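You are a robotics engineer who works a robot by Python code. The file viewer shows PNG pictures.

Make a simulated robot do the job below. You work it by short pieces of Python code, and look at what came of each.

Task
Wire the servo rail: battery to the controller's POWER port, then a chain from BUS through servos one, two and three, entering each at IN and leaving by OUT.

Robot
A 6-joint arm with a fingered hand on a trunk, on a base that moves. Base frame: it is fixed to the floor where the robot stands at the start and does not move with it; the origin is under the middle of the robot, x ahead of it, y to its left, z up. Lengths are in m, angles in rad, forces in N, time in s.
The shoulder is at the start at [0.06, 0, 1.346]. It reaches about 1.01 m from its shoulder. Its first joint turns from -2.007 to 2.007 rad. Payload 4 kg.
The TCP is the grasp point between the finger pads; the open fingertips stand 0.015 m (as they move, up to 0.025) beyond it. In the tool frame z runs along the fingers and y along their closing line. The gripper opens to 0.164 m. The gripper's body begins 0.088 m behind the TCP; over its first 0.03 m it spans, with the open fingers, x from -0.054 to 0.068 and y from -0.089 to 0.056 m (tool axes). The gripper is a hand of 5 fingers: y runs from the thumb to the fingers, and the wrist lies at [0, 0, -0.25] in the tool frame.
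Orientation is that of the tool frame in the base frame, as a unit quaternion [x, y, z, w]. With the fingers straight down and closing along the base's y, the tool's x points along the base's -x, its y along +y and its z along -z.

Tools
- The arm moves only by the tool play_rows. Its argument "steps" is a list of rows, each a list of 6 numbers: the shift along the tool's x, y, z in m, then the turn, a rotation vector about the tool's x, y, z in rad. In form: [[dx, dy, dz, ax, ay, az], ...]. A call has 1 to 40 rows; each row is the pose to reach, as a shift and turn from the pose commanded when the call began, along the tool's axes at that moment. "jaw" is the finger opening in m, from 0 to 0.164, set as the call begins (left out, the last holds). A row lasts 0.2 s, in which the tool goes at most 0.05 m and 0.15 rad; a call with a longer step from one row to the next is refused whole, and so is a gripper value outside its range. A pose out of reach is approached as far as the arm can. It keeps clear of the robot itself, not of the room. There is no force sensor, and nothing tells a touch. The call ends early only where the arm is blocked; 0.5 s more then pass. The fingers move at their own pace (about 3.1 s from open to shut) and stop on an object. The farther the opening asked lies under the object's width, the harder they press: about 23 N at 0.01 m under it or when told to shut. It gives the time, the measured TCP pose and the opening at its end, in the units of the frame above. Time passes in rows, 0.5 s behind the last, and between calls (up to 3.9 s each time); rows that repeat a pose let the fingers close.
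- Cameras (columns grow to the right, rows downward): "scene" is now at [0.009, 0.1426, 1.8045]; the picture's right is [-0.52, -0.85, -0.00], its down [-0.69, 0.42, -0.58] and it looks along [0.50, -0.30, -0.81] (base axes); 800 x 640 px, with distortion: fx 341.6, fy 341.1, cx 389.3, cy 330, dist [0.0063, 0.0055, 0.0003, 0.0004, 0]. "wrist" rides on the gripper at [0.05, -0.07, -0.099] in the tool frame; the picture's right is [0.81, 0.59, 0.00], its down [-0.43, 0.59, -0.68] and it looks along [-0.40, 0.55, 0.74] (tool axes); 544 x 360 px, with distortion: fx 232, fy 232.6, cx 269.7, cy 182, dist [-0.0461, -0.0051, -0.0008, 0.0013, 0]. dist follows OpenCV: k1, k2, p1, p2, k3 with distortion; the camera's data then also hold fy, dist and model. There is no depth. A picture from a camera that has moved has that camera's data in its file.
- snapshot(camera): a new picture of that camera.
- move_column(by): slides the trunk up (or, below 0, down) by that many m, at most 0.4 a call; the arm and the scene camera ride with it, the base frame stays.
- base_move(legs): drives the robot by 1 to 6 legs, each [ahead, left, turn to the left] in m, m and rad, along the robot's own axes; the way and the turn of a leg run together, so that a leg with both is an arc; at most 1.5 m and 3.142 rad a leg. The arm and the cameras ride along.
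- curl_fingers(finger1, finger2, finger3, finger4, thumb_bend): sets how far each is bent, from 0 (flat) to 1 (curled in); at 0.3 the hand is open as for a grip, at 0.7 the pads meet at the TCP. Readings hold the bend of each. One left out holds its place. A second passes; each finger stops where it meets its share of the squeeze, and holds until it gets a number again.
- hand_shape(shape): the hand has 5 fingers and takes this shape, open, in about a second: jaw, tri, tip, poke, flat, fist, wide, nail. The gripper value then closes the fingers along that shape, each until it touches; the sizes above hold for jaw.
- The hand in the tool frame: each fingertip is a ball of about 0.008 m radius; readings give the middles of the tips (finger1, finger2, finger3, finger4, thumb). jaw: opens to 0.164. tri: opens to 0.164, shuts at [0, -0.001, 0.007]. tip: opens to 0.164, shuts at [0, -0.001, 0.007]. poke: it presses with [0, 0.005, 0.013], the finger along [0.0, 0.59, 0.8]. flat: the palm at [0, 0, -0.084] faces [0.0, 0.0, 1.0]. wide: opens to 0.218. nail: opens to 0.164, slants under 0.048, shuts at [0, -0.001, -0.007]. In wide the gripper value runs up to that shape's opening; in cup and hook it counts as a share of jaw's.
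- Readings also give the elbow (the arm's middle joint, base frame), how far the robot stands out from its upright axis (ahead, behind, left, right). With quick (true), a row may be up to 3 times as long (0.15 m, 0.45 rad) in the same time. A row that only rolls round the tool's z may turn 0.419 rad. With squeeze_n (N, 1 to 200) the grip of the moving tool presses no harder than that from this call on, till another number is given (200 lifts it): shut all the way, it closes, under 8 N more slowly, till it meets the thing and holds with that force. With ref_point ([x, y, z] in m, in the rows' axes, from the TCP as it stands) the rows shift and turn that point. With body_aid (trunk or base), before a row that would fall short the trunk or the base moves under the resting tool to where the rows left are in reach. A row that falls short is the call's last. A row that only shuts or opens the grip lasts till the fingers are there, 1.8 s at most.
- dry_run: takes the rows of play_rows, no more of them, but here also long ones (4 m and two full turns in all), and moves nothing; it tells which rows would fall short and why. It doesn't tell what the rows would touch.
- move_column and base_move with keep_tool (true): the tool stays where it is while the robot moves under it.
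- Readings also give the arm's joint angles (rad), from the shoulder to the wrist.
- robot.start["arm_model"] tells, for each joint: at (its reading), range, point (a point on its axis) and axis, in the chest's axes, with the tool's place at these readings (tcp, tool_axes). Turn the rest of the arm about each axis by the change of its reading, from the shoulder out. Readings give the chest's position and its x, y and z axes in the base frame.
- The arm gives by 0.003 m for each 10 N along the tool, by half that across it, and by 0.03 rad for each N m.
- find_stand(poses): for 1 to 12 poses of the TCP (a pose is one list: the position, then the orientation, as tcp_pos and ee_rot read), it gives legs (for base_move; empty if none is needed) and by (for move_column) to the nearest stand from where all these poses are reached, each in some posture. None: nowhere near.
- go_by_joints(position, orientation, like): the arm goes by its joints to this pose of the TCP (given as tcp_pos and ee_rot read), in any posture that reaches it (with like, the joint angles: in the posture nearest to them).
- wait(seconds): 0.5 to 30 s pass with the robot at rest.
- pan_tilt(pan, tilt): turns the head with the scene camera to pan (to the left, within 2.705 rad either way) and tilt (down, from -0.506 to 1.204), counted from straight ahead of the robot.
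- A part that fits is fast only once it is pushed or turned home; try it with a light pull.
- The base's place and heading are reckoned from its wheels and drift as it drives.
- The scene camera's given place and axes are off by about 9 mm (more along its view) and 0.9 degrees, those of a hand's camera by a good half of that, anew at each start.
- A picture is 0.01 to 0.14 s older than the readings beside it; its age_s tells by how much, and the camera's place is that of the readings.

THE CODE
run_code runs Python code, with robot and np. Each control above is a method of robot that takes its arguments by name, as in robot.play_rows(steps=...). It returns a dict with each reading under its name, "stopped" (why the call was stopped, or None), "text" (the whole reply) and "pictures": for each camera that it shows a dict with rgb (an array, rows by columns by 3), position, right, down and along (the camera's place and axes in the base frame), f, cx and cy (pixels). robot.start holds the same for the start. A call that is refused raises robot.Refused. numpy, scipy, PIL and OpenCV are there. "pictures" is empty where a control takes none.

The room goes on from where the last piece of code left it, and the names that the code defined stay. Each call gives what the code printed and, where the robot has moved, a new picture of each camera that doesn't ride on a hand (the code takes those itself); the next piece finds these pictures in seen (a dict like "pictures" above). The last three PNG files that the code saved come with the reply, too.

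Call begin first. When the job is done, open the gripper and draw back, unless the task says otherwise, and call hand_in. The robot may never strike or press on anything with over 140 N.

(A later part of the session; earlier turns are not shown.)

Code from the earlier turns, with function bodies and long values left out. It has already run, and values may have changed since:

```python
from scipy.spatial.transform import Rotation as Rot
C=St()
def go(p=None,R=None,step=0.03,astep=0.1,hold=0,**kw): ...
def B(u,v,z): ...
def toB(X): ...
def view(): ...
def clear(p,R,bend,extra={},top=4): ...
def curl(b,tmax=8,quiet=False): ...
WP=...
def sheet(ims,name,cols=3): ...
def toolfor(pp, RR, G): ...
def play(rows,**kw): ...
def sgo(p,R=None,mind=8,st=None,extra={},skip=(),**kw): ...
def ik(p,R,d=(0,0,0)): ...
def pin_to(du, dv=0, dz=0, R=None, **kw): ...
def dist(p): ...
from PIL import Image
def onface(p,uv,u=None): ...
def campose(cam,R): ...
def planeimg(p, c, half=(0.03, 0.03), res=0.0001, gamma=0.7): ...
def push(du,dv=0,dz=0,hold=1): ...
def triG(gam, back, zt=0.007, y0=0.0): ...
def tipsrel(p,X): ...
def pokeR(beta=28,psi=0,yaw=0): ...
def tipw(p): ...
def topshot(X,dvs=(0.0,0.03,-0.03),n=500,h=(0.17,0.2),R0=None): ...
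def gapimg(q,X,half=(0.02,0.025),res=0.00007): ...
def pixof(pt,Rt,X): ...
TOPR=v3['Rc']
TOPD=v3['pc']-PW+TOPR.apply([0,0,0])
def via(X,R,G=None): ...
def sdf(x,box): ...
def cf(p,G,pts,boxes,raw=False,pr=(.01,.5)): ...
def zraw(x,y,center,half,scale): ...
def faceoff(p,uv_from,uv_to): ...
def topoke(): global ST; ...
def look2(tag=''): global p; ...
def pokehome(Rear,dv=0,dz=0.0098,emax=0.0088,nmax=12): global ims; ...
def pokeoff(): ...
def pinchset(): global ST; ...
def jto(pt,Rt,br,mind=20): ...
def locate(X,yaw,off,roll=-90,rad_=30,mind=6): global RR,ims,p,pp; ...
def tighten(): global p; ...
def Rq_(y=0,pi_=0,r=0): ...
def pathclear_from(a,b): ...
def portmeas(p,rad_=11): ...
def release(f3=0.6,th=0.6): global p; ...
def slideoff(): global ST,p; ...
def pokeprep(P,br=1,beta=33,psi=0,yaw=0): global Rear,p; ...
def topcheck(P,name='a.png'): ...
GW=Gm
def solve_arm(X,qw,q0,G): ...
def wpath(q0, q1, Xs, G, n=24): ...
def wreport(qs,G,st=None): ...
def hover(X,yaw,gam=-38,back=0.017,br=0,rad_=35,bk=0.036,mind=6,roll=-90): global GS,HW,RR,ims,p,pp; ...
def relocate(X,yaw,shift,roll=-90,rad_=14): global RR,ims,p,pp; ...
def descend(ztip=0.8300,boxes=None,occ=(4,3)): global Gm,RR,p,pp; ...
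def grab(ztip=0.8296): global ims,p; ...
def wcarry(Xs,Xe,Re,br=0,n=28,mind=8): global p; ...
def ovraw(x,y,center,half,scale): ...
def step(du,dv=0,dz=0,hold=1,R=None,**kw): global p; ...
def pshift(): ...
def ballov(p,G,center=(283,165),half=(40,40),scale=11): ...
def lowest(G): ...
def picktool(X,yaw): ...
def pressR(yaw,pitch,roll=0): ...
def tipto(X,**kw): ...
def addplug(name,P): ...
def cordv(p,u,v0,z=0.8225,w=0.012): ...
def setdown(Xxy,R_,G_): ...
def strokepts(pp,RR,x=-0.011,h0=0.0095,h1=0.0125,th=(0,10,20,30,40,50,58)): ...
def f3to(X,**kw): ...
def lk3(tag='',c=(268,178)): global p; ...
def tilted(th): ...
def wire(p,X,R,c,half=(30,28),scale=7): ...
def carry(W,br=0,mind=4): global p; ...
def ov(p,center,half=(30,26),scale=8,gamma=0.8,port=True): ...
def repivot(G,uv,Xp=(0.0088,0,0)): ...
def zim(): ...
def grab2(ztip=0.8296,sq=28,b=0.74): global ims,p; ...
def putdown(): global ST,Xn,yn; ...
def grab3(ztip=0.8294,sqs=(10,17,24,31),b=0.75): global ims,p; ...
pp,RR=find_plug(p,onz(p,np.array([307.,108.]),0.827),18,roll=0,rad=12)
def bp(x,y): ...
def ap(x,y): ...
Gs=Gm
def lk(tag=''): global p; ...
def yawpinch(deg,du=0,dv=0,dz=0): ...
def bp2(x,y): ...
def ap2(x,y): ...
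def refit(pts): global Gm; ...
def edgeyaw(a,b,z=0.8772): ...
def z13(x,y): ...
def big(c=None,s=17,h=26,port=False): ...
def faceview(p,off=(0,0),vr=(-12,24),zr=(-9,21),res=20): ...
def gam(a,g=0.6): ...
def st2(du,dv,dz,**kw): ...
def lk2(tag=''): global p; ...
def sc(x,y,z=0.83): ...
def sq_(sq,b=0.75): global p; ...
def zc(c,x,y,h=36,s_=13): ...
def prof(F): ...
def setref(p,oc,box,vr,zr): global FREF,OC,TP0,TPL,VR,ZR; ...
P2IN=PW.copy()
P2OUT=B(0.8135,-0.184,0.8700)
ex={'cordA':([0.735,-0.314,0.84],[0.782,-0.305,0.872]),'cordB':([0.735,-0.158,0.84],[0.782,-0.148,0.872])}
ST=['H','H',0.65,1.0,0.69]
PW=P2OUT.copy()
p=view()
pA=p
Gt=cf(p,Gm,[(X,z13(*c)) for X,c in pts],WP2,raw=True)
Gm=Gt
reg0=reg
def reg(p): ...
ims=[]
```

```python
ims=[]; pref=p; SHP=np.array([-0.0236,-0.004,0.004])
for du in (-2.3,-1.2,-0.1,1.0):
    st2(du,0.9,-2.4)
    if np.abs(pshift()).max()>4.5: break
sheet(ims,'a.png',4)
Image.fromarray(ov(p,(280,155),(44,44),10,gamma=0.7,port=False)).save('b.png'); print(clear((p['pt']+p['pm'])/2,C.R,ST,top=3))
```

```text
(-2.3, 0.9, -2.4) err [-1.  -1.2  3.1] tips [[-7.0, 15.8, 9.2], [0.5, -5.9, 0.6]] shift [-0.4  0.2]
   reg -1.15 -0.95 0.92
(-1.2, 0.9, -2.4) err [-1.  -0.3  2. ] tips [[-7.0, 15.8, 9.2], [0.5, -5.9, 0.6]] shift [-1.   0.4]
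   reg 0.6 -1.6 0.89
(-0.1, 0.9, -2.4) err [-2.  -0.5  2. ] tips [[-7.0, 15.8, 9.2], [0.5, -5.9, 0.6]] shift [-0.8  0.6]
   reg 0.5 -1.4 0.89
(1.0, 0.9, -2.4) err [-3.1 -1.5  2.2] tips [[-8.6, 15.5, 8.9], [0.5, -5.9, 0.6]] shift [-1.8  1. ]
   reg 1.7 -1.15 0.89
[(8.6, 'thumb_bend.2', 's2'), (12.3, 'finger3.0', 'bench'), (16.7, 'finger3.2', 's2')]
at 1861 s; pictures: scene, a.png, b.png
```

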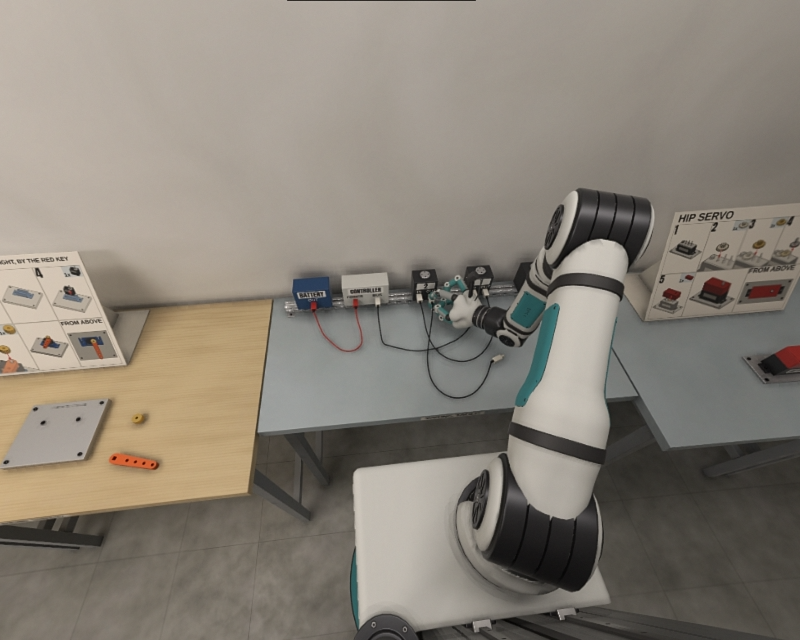

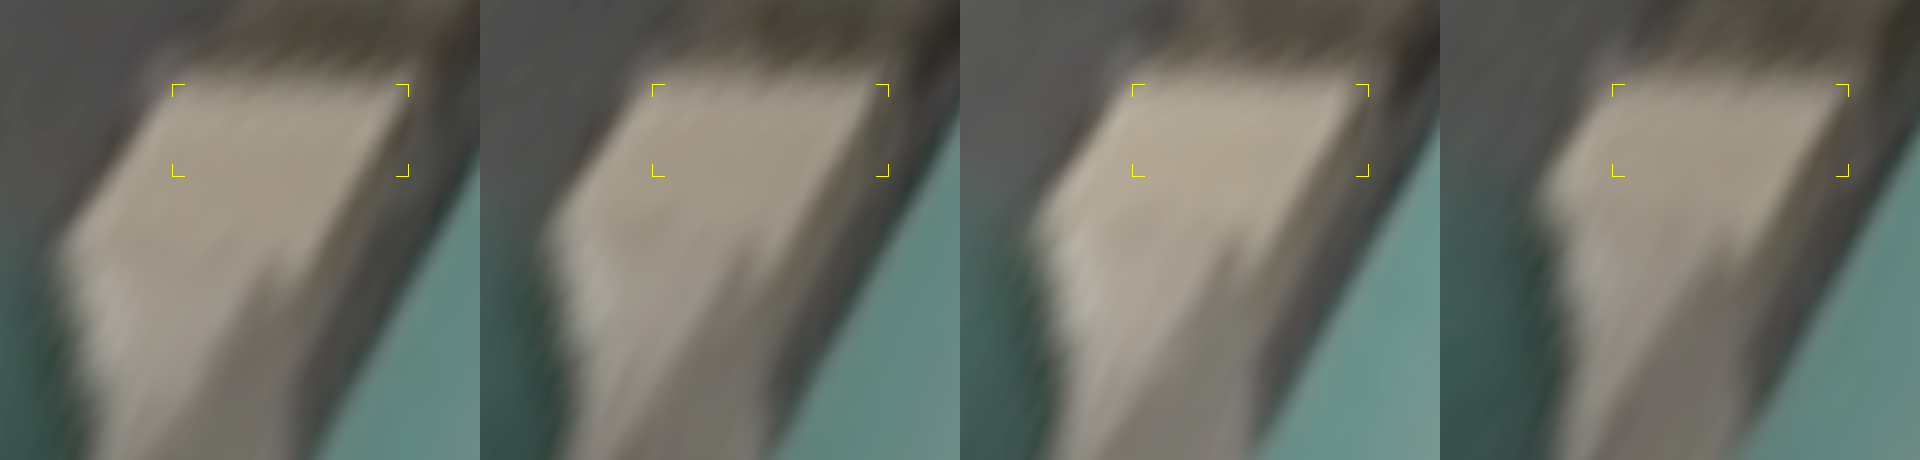

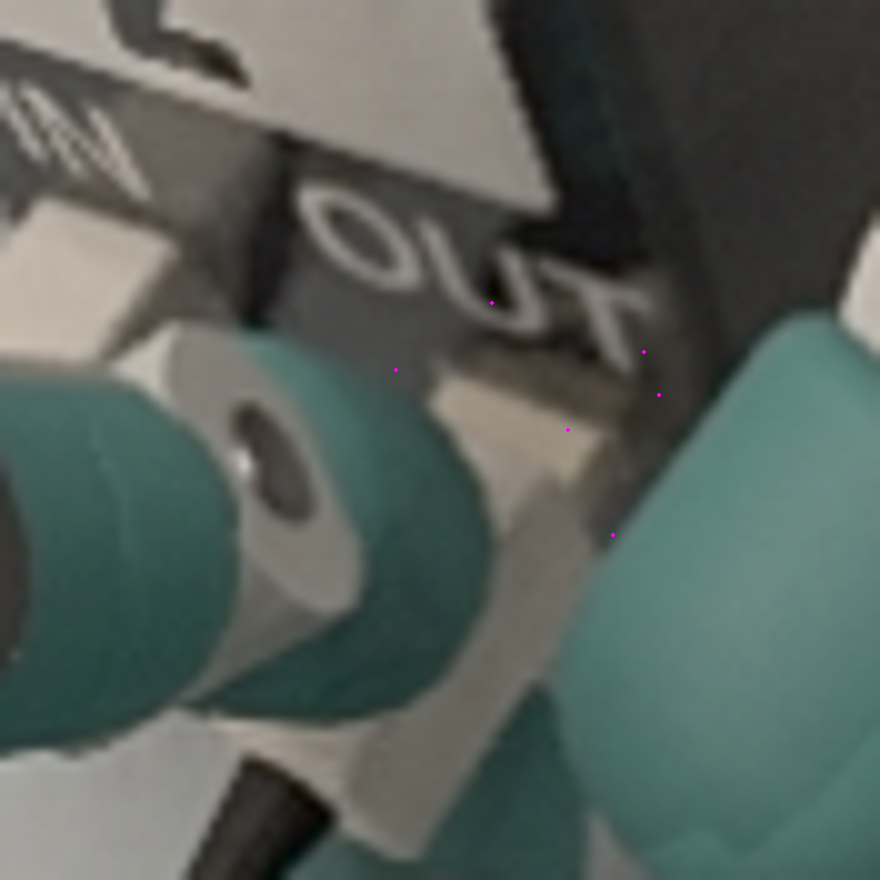

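```python
ims=[]
pin_to(-0.0012,0.0009,-0.0024,step=0.003,hold=1)
release(0.58,0.58); ST=['H','H',0.58,1.0,0.58]
for d in [(0,0,0),(-0.012,-0.004,0.002),(-0.03,-0.02,0.006),(-0.038,-0.028,0.02),(-0.045,-0.03,0.05)]:
    print(d,clear(C.p+B(*d),C.R,ST,extra={**ex,'p_2out':([0.7845,-0.191,0.864],[0.8135,-0.177,0.876])},top=5))
Image.fromarray(p['rgb']).resize((1088,720),Image.LANCZOS).save('w.png')
```

```text
[0.75, 0.75, 0.59, 1.0, 0.57]
(0, 0, 0) [(1.6, 'finger3.0', 'bench'), (7.0, 'thumb_bend.2', 's2'), (8.0, 'palm', 'cordA'), (14.3, 'finger3.2', 'p_2out'), (14.9, 'finger2.0', 'bench')]
(-0.012, -0.004, 0.002) [(3.6, 'finger3.0', 'bench'), (10.1, 'palm', 'cordA'), (11.5, 'finger2.0', 'cordA'), (15.1, 'finger3.2', 'p_2out'), (16.9, 'finger2.0', 'bench')]
(-0.03, -0.02, 0.006) [(-1.5, 'finger2.0', 'cordA'), (7.6, 'finger3.0', 'bench'), (12.8, 'palm', 'cordA'), (20.9, 'finger2.0', 'bench'), (23.5, 'finger2.0', 'b_1in')]
(-0.038, -0.028, 0.02) [(-4.4, 'finger2.0', 'cordA'), (21.6, 'finger3.0', 'bench'), (21.8, 'finger2.0', 'b_1in'), (27.8, 'palm', 'cordA'), (28.8, 'finger2.0', 'p_1in')]
(-0.045, -0.03, 0.05) [(14.3, 'finger2.0', 'cordA'), (33.3, 'finger2.0', 'b_1in'), (38.7, 'finger2.0', 'p_1in'), (43.2, 'finger3.2', 'p_2out'), (49.6, 'finger3.2', 'cordB')]
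at 1864 s; pictures: scene, w.png
```

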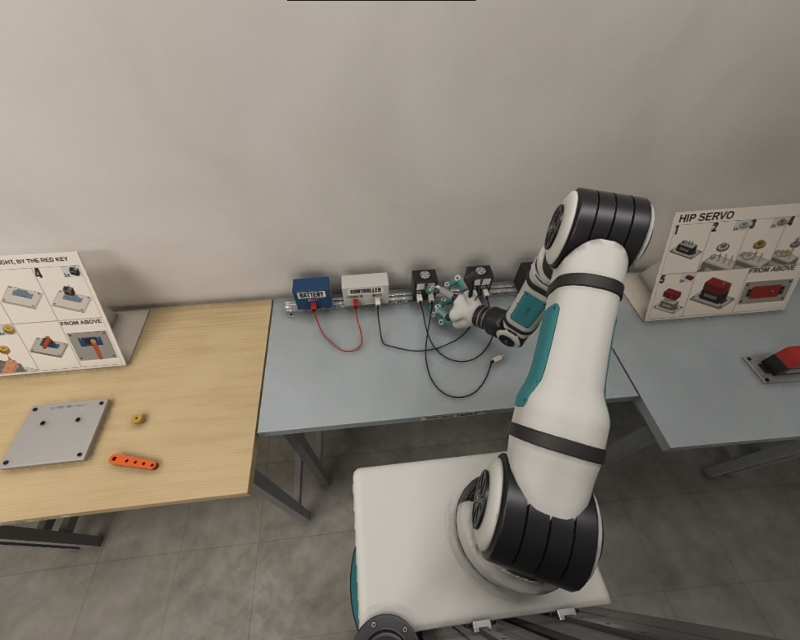

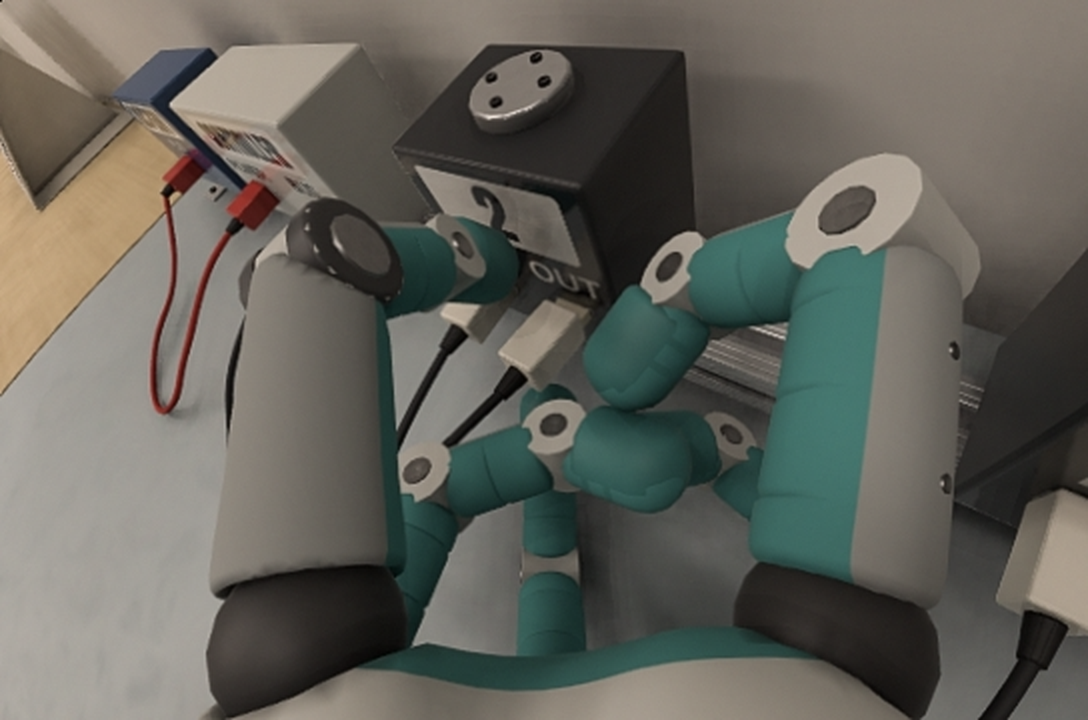

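```python
ex2={**ex,'p_2out':([0.7845,-0.191,0.864],[0.8135,-0.177,0.876]),'c_2out':([0.745,-0.187,0.85],[0.7845,-0.181,0.873])}
p0=C.p.copy()
D=[(-0.004,-0.006,0.004),(-0.007,-0.019,0.008),(-0.009,-0.021,0.02),(-0.011,-0.022,0.035),(-0.02,-0.022,0.06)]
for d in D: print(d,clear(p0+B(*d),C.R,ST,extra=ex2,top=4))
assert min(clear(p0+B(*d),C.R,ST,extra=ex2,top=1)[0][0] for d in D)>1.5
for d in D: go(p0+B(*d),step=0.006)
sgo(C.p+B(-0.04,0,0.05)); p=view(); Image.fromarray(p['rgb']).resize((1088,720),Image.LANCZOS).save('w.png')
```

```text
(-0.004, -0.006, 0.004) [(-3.5, 'finger3.2', 'c_2out'), (5.6, 'finger3.0', 'bench'), (9.4, 'palm', 'cordA'), (9.5, 'finger2.0', 'cordA')]
(-0.007, -0.019, 0.008) [(-1.7, 'finger2.0', 'cordA'), (2.3, 'palm', 'cordA'), (6.1, 'finger3.2', 'c_2out'), (9.6, 'finger3.0', 'bench')]
(-0.009, -0.021, 0.02) [(1.3, 'finger2.0', 'cordA'), (6.7, 'finger3.2', 'p_2out'), (7.8, 'finger2.0', 'p_1in'), (8.1, 'finger3.2', 'c_2out')]
(-0.011, -0.022, 0.035) [(6.7, 'finger2.0', 'cordA'), (8.3, 'finger2.0', 'p_1in'), (8.5, 'finger3.2', 'p_2out'), (9.0, 'finger2.0', 'b_1in')]
(-0.02, -0.022, 0.06) [(23.7, 'finger3.2', 'c_2out'), (26.4, 'finger2.0', 'cordA'), (26.5, 'finger3.2', 'p_2out'), (27.0, 'finger2.0', 'p_1in')]
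Traceback (most recent call last):
  File "code418", line 5, in <module>
    assert min(clear(p0+B(*d),C.R,ST,extra=ex2,top=1)[0][0] for d in D)>1.5
           ^^^^^^^^^^^^^^^^^^^^^^^^^^^^^^^^^^^^^^^^^^^^^^^^^^^^^^^^^^^^^^^^
AssertionError
at 1864 s; pictures: none, as the robot has not moved
```

```python
D=[(-0.002,-0.008,0.003),(-0.006,-0.018,0.008),(-0.009,-0.020,0.02),(-0.011,-0.021,0.035),(-0.02,-0.021,0.06)]
for d in D: go(p0+B(*d),step=0.006)
sgo(C.p+B(-0.04,0,0.05)); p=view(); Image.fromarray(p['rgb']).resize((1088,720),Image.LANCZOS).save('w.png')
play([(C.p,C.R)],squeeze_n=200)
pokeprep(PW)
```

```text
[(20.6, 'thumb_bend.2', 'p_2in'), (23.7, 'thumb_bend.2', 'b_2in'), (25.5, 'thumb_bend.2', 's2'), (25.7, 'finger1.1', 'b_2in')]
rows 32 clearance (30.9, 'thumb_bend.2', 'bench')
[0.061, 0.387, 0.0, 2.457, -0.068, -0.703, 0.019]
fit [-5.1  1.4  2.3] centre px [277. 136.]
at 1888 s; pictures: scene, w.png, a.png
```

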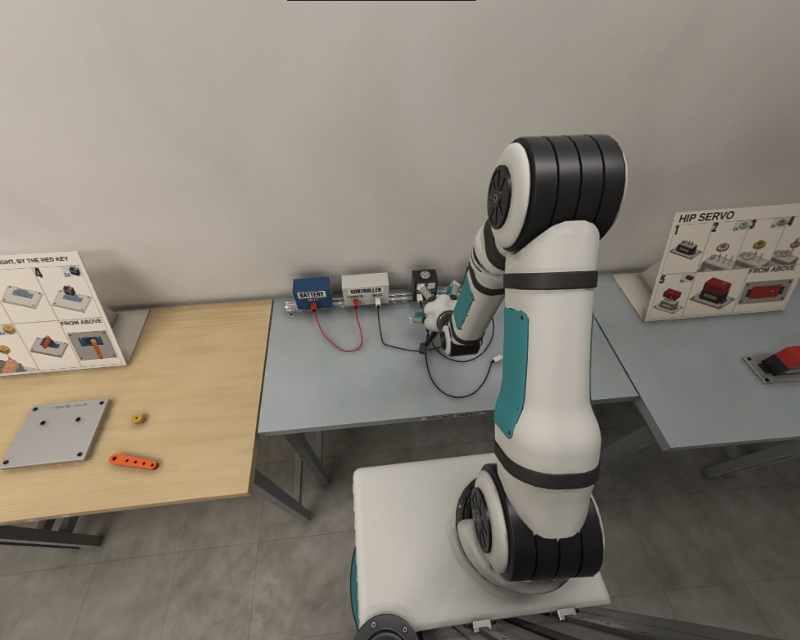

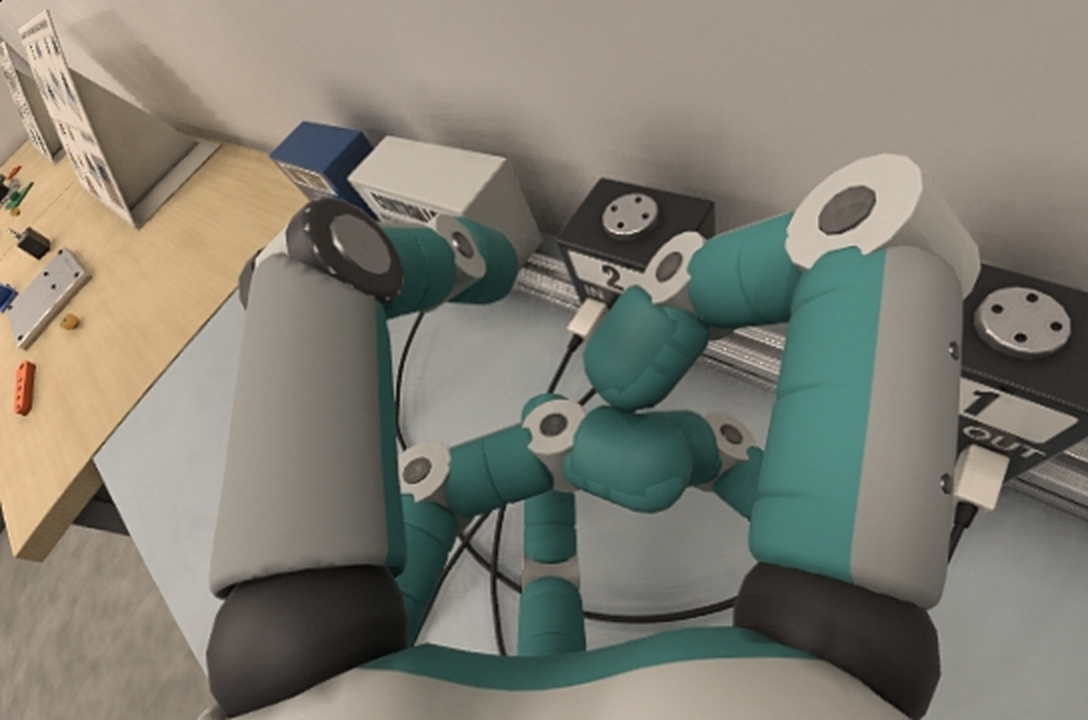

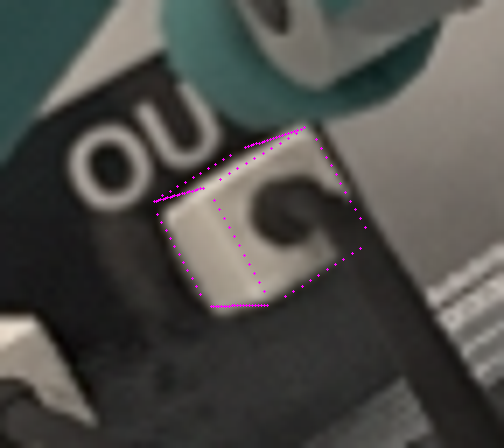

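```python
Rear=onface(p,zraw(286,212,(277,136),(36,32),7),toB(PW)[0]-0.029); print((toB(Rear-PW)*1e3).round(1))
pokehome(Rear,dv=-0.0005,dz=0.0085)
```

```text
[-29.    1.8   2.8]
at err [-1.5  1.2  1.1] tip [-41.3   0.4  12. ]
(4, 0, 0) err [0.3 1.1 0.1] tip [-35.    2.   11.3]
(2.0, 0, 0) err [-1.3  1.5  0.4] tip [-34.5   2.3  11.6]
(2.0, 0, 0) err [-2.7  1.6  0.4] tip [-34.4   1.8  12. ]
(2.0, 0, 0) err [-4.2  1.4  0.2] tip [-33.9   1.7  11.8]
(1.6, 0, 0) err [-4.5  0.9  0.2] tip [-31.8   0.    8.8]
(1.6, 0, 0) err [-4.   1.1  0.3] tip [-29.3   1.6  11.1]
(1.6, 0, 0) err [-5.2  1.  -0.2] tip [-29.8   0.7  10.8]
(1.6, 0, 0) err [-6.4  0.7 -0.4] tip [-29.5   0.3  10.6]
(1.6, 0, 0) err [-7.1  1.  -0.2] tip [-29.3   0.8   9.4]
(1.6, 0, 0) err [-8.8  0.1  0.6] tip [-29.1  -0.9  11.5]
at 1895 s; pictures: scene, a.png
```

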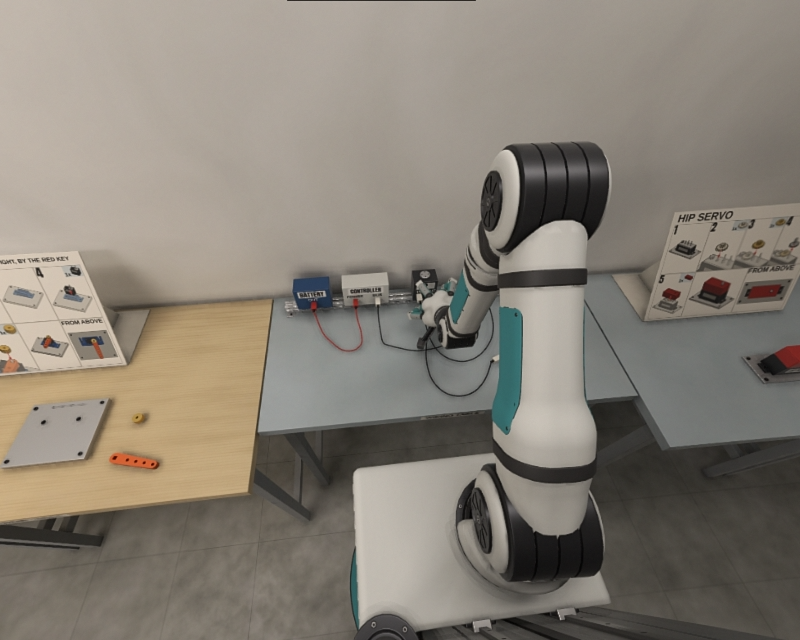

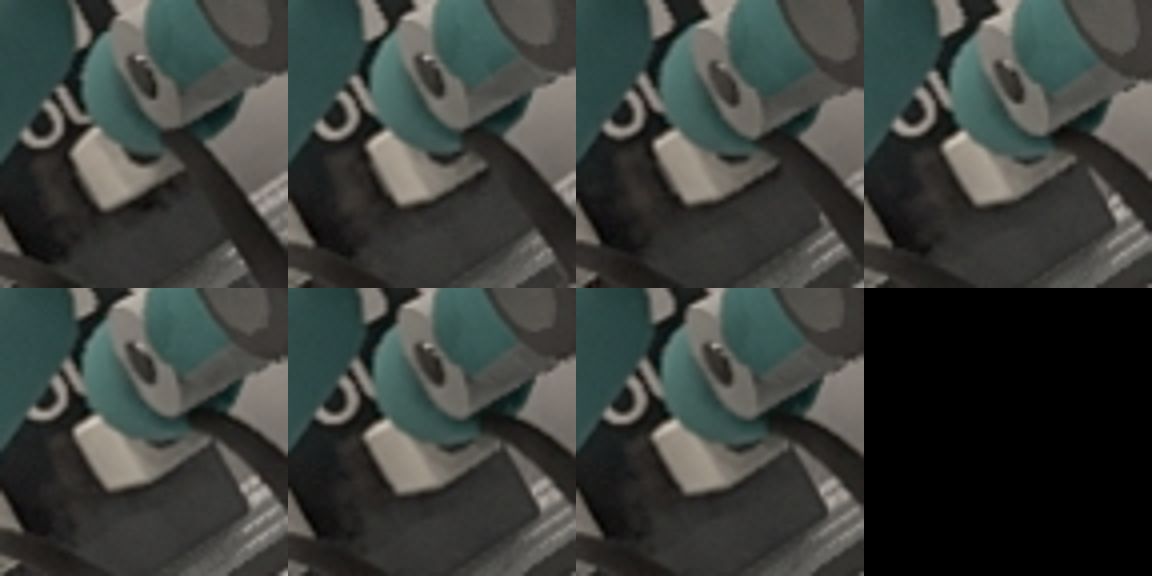

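```python
pokeoff(); addplug('2out',P2OUT)
jto(P2IN+TOPD+B(-0.004,0,0),TOPR,0)
sgo(P2IN+TOPD,TOPR,hold=2); v1=view()
print(np.round(ik(P2OUT+TOPD,TOPR)[0],2))
sheet([gapimg(v1,P2IN,res=0.0001),gapimg(v1,P2OUT,res=0.0001)],'a.png',2)
s=robot.snapshot(camera='scene')['pictures']['scene']
Image.fromarray(s['rgb'][270:410,280:560]).resize((1400,700),Image.LANCZOS).save('b.png')
```

```text
rows 24 clearance (21.7, 'finger1.0', 'wall')
[0.115, 0.487, 0.0, 1.969, -0.414, 0.072, 1.635]
[0.19 0.51 0.   1.94 0.19 0.07 0.98]
at 1905 s; pictures: scene, a.png, b.png
```

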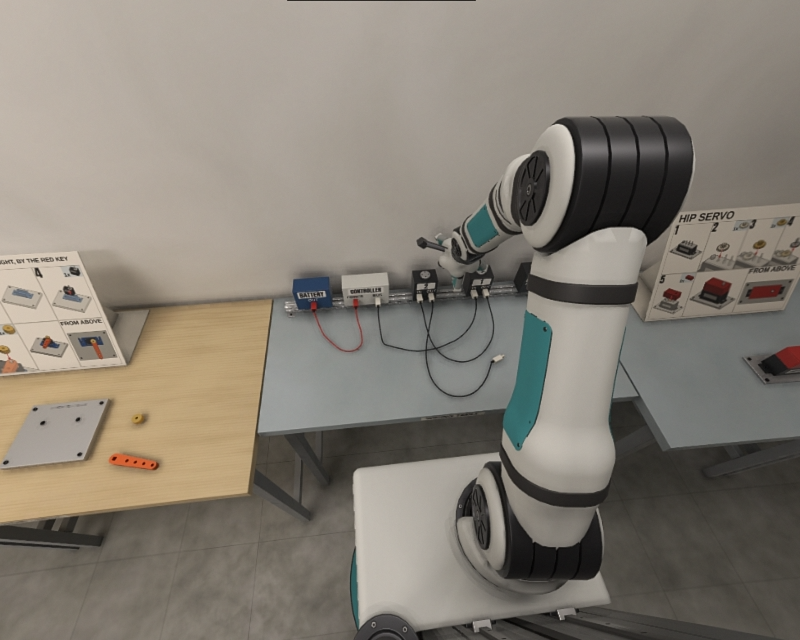

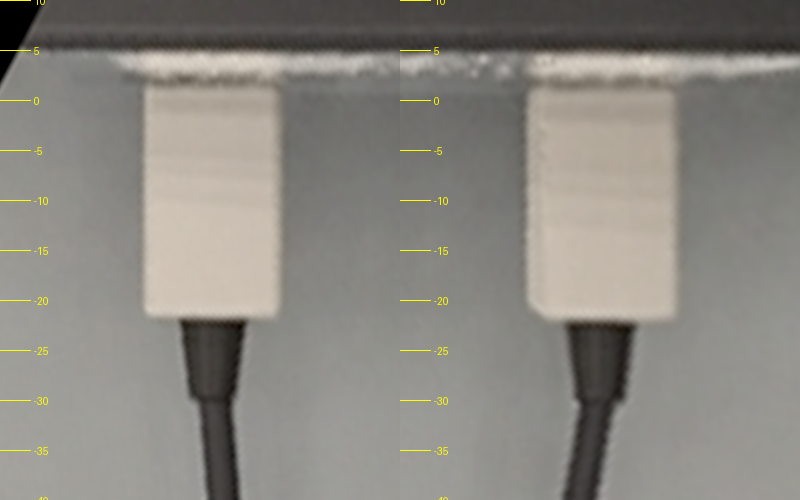

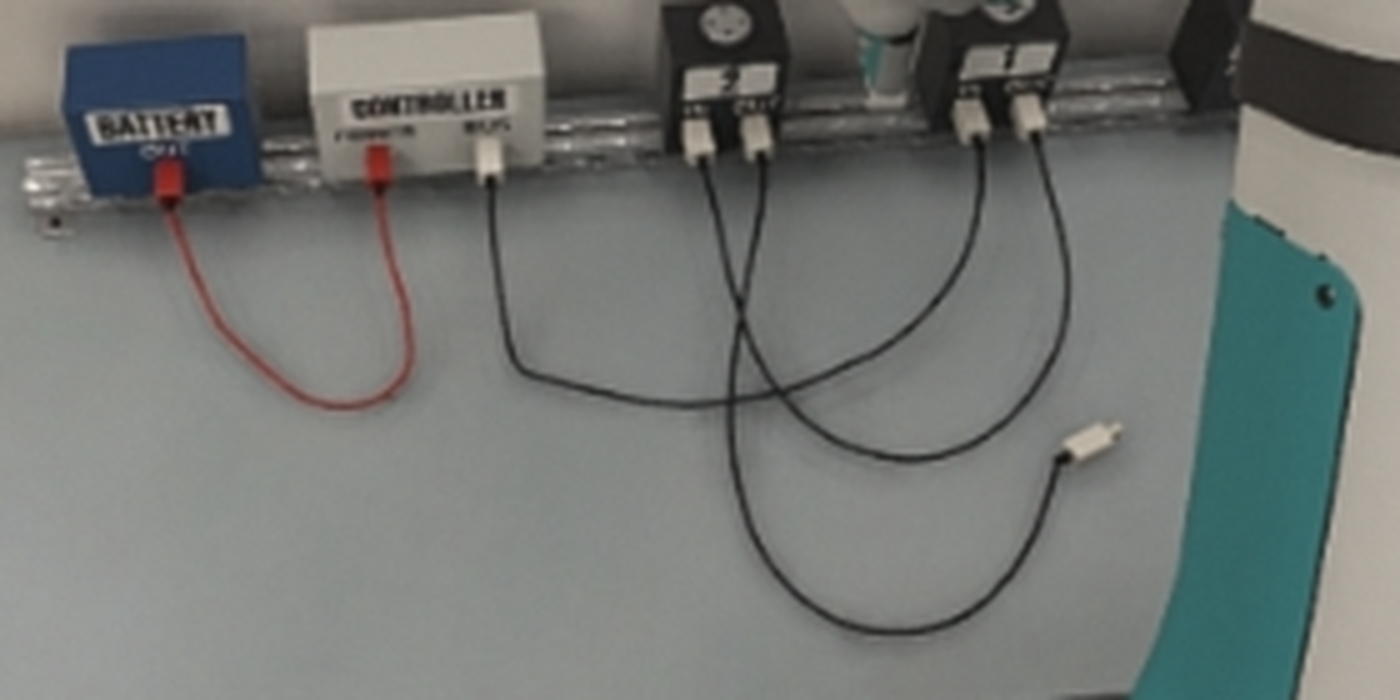

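```python
sgo(C.p+B(-0.04,0,0.02)); sgo(C.p+B(-0.04,0,0.04))
for nm,c in dict(cRf=(1106,437),cRr=(1071,452),o1=(1037,132)).items(): print(nm,sc(*c,z=0.877 if nm=='o1' else 0.832).round(3))
P3IN=B(0.8135,-0.479,0.8702); Gside=Gm
for nm,G,yp in (('side',Gside,(0,1,-0.5)),('side',GW,(0,4,-2)),('flat',Gs,(0,0,0))):
    pt,Rt=toolfor(P3IN+B(-0.002,0,0),Rq_(*yp),G); print(nm,[np.round(q,2) for q in ik(pt,Rt)],clear(pt,Rt,['H','H',0.65,1.0,0.69],top=4))
for yaw in (-60,):
    pt,Rt=toolfor(B(0.61,-0.345,0.827),Rq_(yaw+18,0,-90),Gside); print([np.round(q,2) for q in ik(pt,Rt)])
```

```text
cRf [ 0.613 -0.333  0.832]
cRr [ 0.606 -0.311  0.832]
o1 [ 0.793 -0.332  0.877]
side [array([0.87, 1.23, 0.  , 1.26, 1.39, 1.33, 0.41]), array([ 0.87,  1.23,  0.  ,  1.26, -1.75, -1.33, -2.73])] [(-1.2, 'finger1.1', 's3'), (8.3, 'thumb_bend.2', 's3'), (13.0, 'finger3.0', 'bench'), (13.4, 'finger2.1', 's3')]
side [array([0.89, 1.32, 0.  , 1.11, 1.36, 1.47, 0.72]), array([ 0.89,  1.32,  0.  ,  1.11, -1.78, -1.47, -2.43])] [(3.3, 'finger1.1', 's3'), (3.3, 'finger2.0', 'bench'), (12.2, 'thumb_bend.2', 's3'), (19.5, 'finger3.0', 'bench')]
flat [array([ 0.6 ,  0.77,  0.  ,  1.91,  2.43,  0.44, -1.49]), array([ 0.6 ,  0.77,  0.  ,  1.91, -0.71, -0.44,  1.65])] [(4.8, 'finger1.1', 's3'), (11.9, 'thumb_bend.2', 's3'), (14.2, 'finger2.1', 's3'), (19.2, 'finger3.2', 's3')]
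[array([-0.03,  0.77,  0.  ,  2.39, -2.02,  0.91, -2.06]), array([-0.03,  0.77,  0.  ,  2.39,  1.12, -0.91,  1.08])]
at 1907 s; pictures: scene
```

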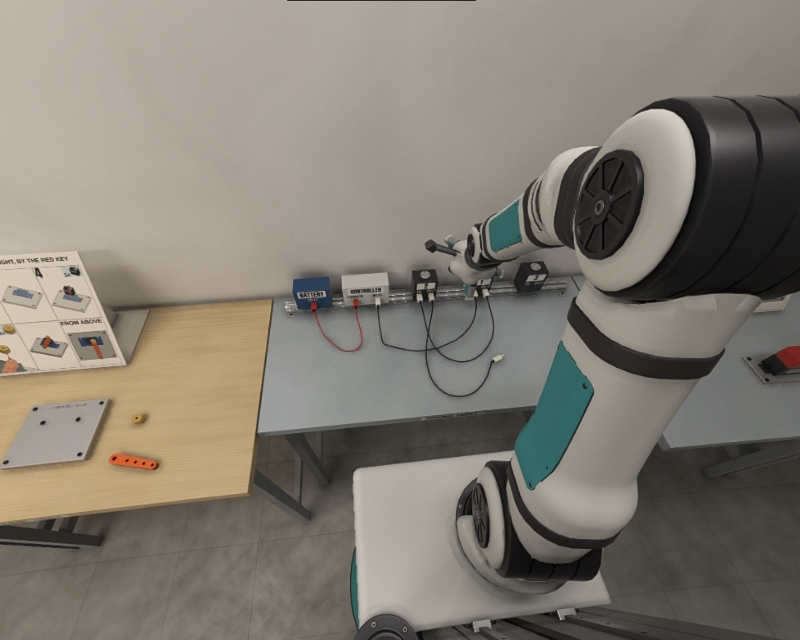

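```python
def pivG(G,deg,back=0.0):
    m=G[0]+G[1]@np.array([-0.0165,-0.002,0]); R=Rot.from_rotvec(G[1][:,2]*np.radians(deg)); M=R.as_matrix()@G[1]
    return (m+R.apply(G[0]-m)+M[:,0]*back,M)
STg=['H','H',0.65,1.0,0.69]
for dg in (-8,-5,0,5,8,11):
    G=pivG(Gside,dg,0.001); pt,Rt=toolfor(P3IN+B(0.000,0,0),Rq_(0,1,-0.5),G)
    pk=toolfor(B(0.61,-0.345,0.8272),Rq_(-73+18,0,-90),G)
    print(dg,np.degrees(np.arccos(G[1][2,0])).round(1),np.round(ik(pt,Rt)[0],2),clear(pt,Rt,STg,top=3),'pick',np.round(ik(*pk)[1],2),clear(*pk,['H','H',0.6,1.0,0.68],top=5))
```

```text
-8 50.1 [0.86 1.31 0.   1.07 1.27 1.44 0.49] [(-8.9, 'finger1.1', 's3'), (5.2, 'finger2.1', 's3'), (8.0, 'thumb_bend.2', 's3')] pick [-0.02  0.72  0.    2.27  1.56 -0.76  0.77] [(-5.3, 'thumb_bend.2', 'bench'), (-1.6, 'finger3.2', 'bench'), (10.7, 'finger4.0', 'bench'), (38.1, 'palm', 'bench'), (38.3, 'finger1.2', 'bench')]
-5 47.3 [0.86 1.28 0.   1.14 1.31 1.4  0.46] [(-6.4, 'finger1.1', 's3'), (7.7, 'thumb_bend.2', 's3'), (7.9, 'finger2.1', 's3')] pick [-0.04  0.74  0.    2.27  1.52 -0.81  0.84] [(-5.1, 'thumb_bend.2', 'bench'), (-2.1, 'finger3.2', 'bench'), (8.1, 'finger4.0', 'bench'), (33.4, 'palm', 'bench'), (38.2, 'finger1.2', 'bench')]
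0 42.7 [0.87 1.23 0.   1.25 1.39 1.33 0.41] [(-2.2, 'finger1.1', 's3'), (7.3, 'thumb_bend.2', 's3'), (12.4, 'finger2.1', 's3')] pick [-0.08  0.79  0.    2.27  1.47 -0.89  0.95] [(-4.7, 'thumb_bend.2', 'bench'), (-2.8, 'finger3.2', 'bench'), (3.7, 'finger4.0', 'bench'), (25.2, 'palm', 'bench'), (37.8, 'finger1.2', 'bench')]
5 38.2 [0.86 1.18 0.   1.35 1.47 1.27 0.36] [(2.0, 'finger1.1', 's3'), (6.9, 'thumb_bend.2', 's3'), (13.0, 'finger3.0', 'bench')] pick [-0.11  0.84  0.    2.26  1.44 -0.98  1.05] [(-4.3, 'thumb_bend.2', 'bench'), (-3.5, 'finger3.2', 'bench'), (-0.8, 'finger4.0', 'bench'), (16.8, 'palm', 'bench'), (37.1, 'finger1.2', 'bench')]
8 35.6 [0.86 1.16 0.   1.41 1.53 1.24 0.32] [(4.4, 'finger1.1', 's3'), (6.7, 'thumb_bend.2', 's3'), (13.0, 'finger3.0', 'bench')] pick [-0.13  0.87  0.    2.26  1.43 -1.03  1.1 ] [(-4.1, 'thumb_bend.2', 'bench'), (-3.9, 'finger3.2', 'bench'), (-3.5, 'finger4.0', 'bench'), (11.7, 'palm', 'bench'), (36.6, 'finger1.2', 'bench')]
11 33.0 [0.86 1.14 0.   1.46 1.59 1.21 0.29] [(6.5, 'thumb_bend.2', 's3'), (6.7, 'finger1.1', 's3'), (13.0, 'finger3.0', 'bench')] pick [-0.15  0.9   0.    2.25  1.43 -1.09  1.14] [(-6.1, 'finger4.0', 'bench'), (-4.3, 'finger3.2', 'bench'), (-3.8, 'thumb_bend.2', 'bench'), (6.6, 'palm', 'bench'), (35.9, 'finger1.2', 'bench')]
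at 1907 s; pictures: none, as the robot has not moved
```

```python
pinchset(); play([(C.p,C.R)],squeeze_n=12); curl([None,None,0.6,None,0.67]); ST=['H','H',0.6,1.0,0.67]
DY=8; DR=0
hover(B(0.609,-0.346,0.827),-70,gam=-38,back=0.018,br=1,roll=-90,rad_=40)
```

```text
t 1917.2 bend [0.75, 0.75, 0.6, 1.0, 0.69] tips [[0.0267, -0.0092, -0.0316], [0.0158, 0.0214, -0.032], [-0.0172, 0.0233, 0.0068], [0.0203, 0.0063, -0.047], [0.0002, -0.009, 0.0041]]
t 1919.2 bend [0.75, 0.75, 0.6, 1.0, 0.68] tips [[0.0267, -0.0092, -0.0316], [0.0158, 0.0214, -0.032], [-0.0172, 0.0233, 0.0068], [0.0203, 0.0063, -0.047], [-0.0006, -0.01, 0.0025]]
eps 10.5 rA 0.0183
rows 31 clearance (62.0, 'thumb_bend.2', 's2')
[-0.192, 0.489, 0.0, 2.402, 1.691, -0.929, 0.712]
fit n 75 rms px 0.28 sd [ 0.1265  0.2457 12.3273]
score 0.76
plug at [ 0.6088 -0.3463  0.827 ] yaw,pitch,roll [-68.6   0.  -90. ]
at 1928 s; pictures: scene, w.png, a.png
```

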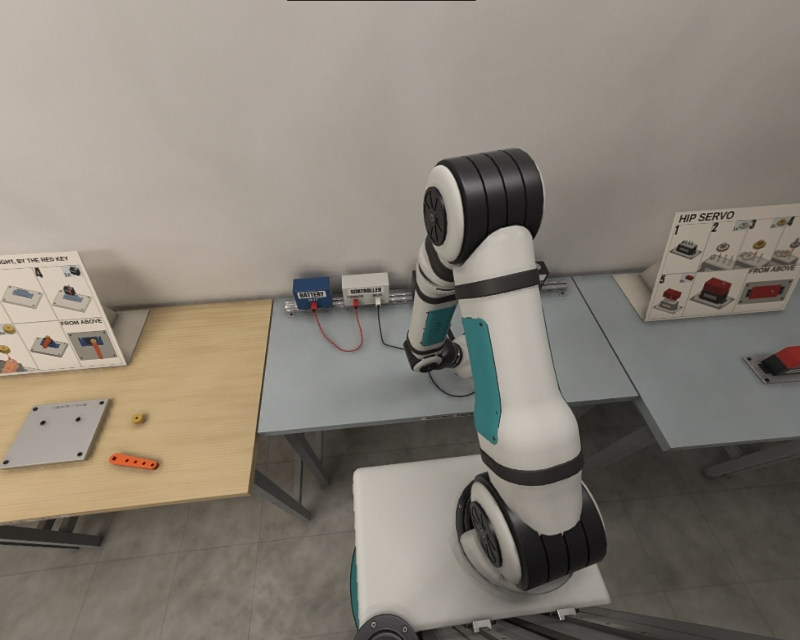

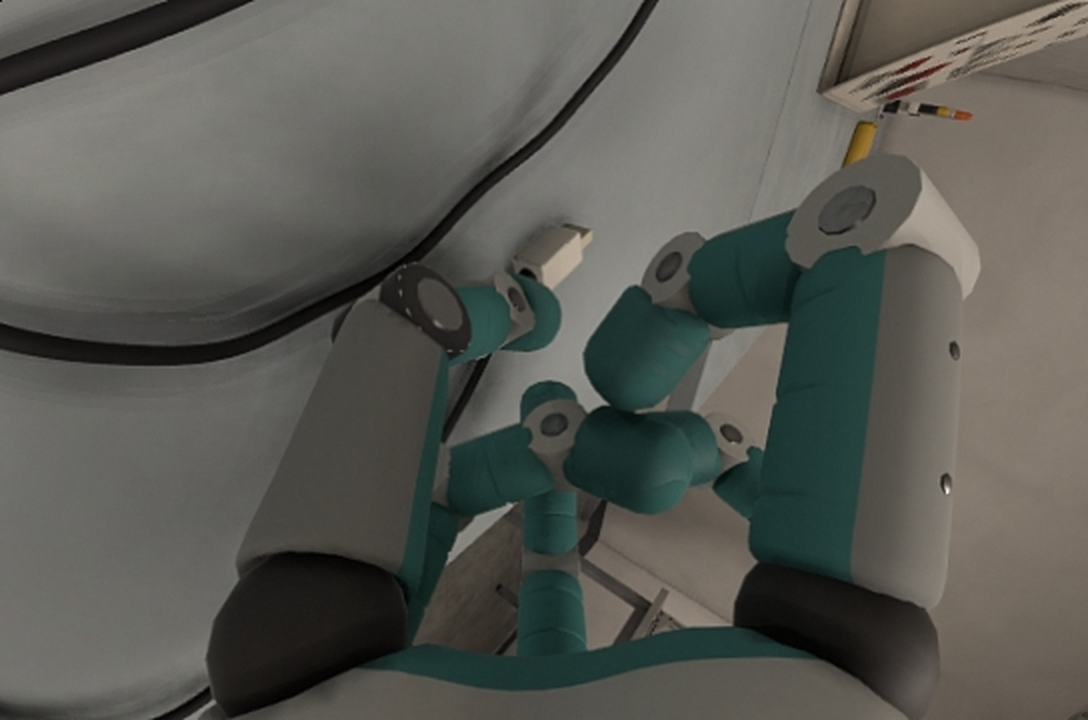

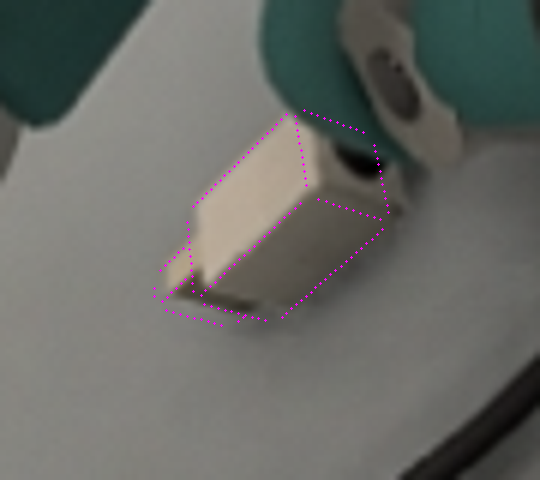

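```python
pp=pp+RR.apply([-0.0015,0,0])
ims=[]; p=descend(0.8292,WP,(4,3)); print(clear(C.p,C.R,ST,top=4))
Image.fromarray(ov(p,(280,170),(44,44),10,gamma=0.8,port=False)).save('a.png')
```

```text
sync [-0.7  0.9  0.2] fits [[0.6075, -0.3453, 0.827], [0.6076, -0.3441, 0.827], [0.6082, -0.342, 0.827]]
plug at [ 0.6079 -0.3441  0.827 ] yaw,pitch,roll [-69.4   0.  -90. ]
low t 1932.0 err [0.7 0.6 0.4] bend [0.75, 0.75, 0.6, 1.0, 0.68] [-0.0172, 0.0233, 0.0068] [-0.0006, -0.01, 0.0025]
tips z [0.8288 0.8289]
[[-18.5, -1.8, -22.2], [-20.5, -1.8, 15.2]]
[(-3.7, 'thumb_bend.2', 'bench'), (0.3, 'finger3.2', 'bench'), (5.2, 'finger4.0', 'bench'), (25.6, 'palm', 'bench')]
at 1932 s; pictures: scene, a.png
```

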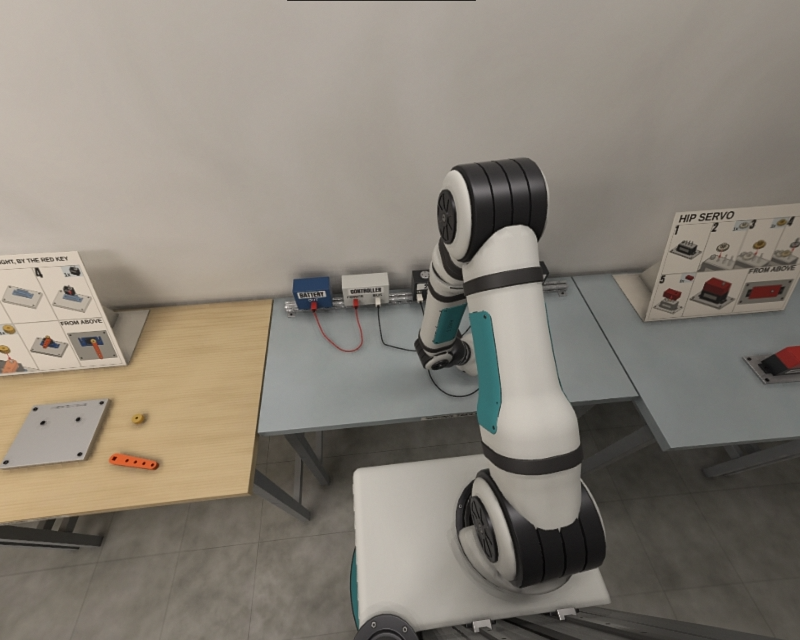

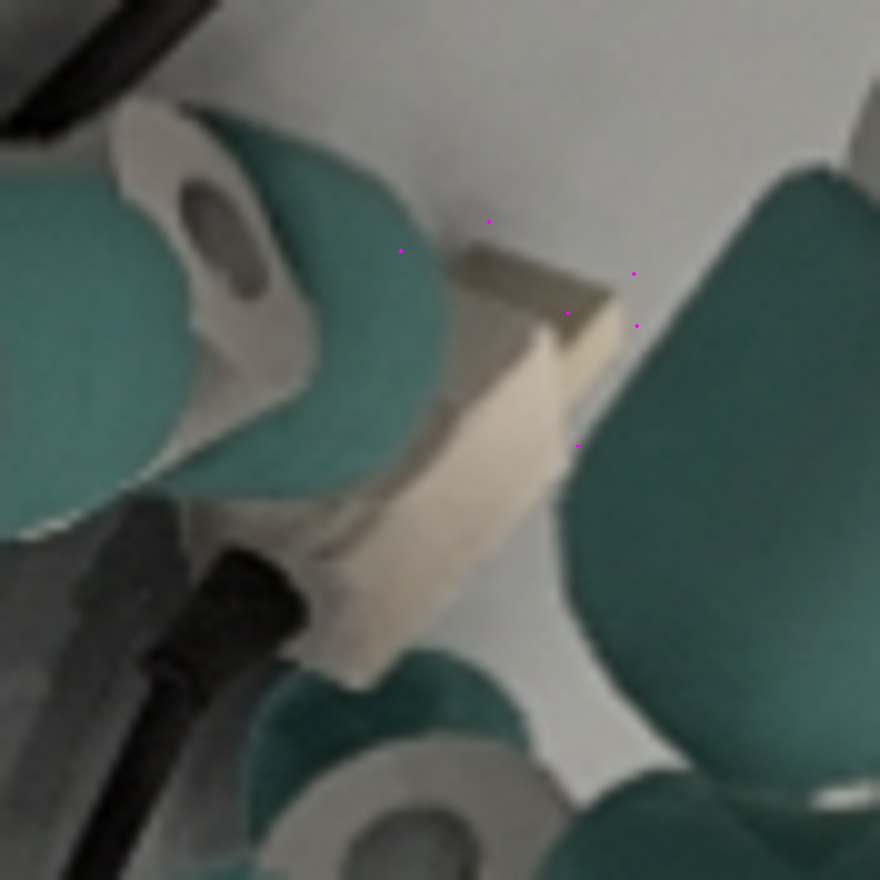

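```python
go(C.p+[0,0,0.0006],hold=1); p=view(); ims=[zim()]
for sq in (10,17,24): sq_(sq)
go(C.p+[0,0,0.008],step=0.004,hold=3); C.r=robot.wait(seconds=1.5); p=view(); print('lifted',C.r['bend'],(p['tips'][[2,4]]*1e3).round(1).tolist(),dist(p)); ims.append(zim())
sheet(ims,'b.png',3)
Image.fromarray(ov(p,(280,162),(36,36),13,gamma=0.8,port=False)).save('a.png')
```

```text
10 [0.75, 0.75, 0.65, 1.0, 0.67] [[-10.2, 13.9, 6.9], [0.3, -8.7, 1.6]] 25.5
17 [0.75, 0.75, 0.65, 1.0, 0.67] [[-8.8, 14.8, 8.0], [0.4, -8.4, 1.6]] 25.8
24 [0.75, 0.75, 0.67, 1.0, 0.67] [[-5.8, 12.2, 6.9], [0.3, -10.6, 3.6]] 23.8
lifted [0.75, 0.75, 0.68, 1.0, 0.67] [[-5.8, 12.2, 6.9], [-0.2, -12.4, 4.2]] 25.373411280314677
at 1943 s; pictures: scene, b.png, a.png
```

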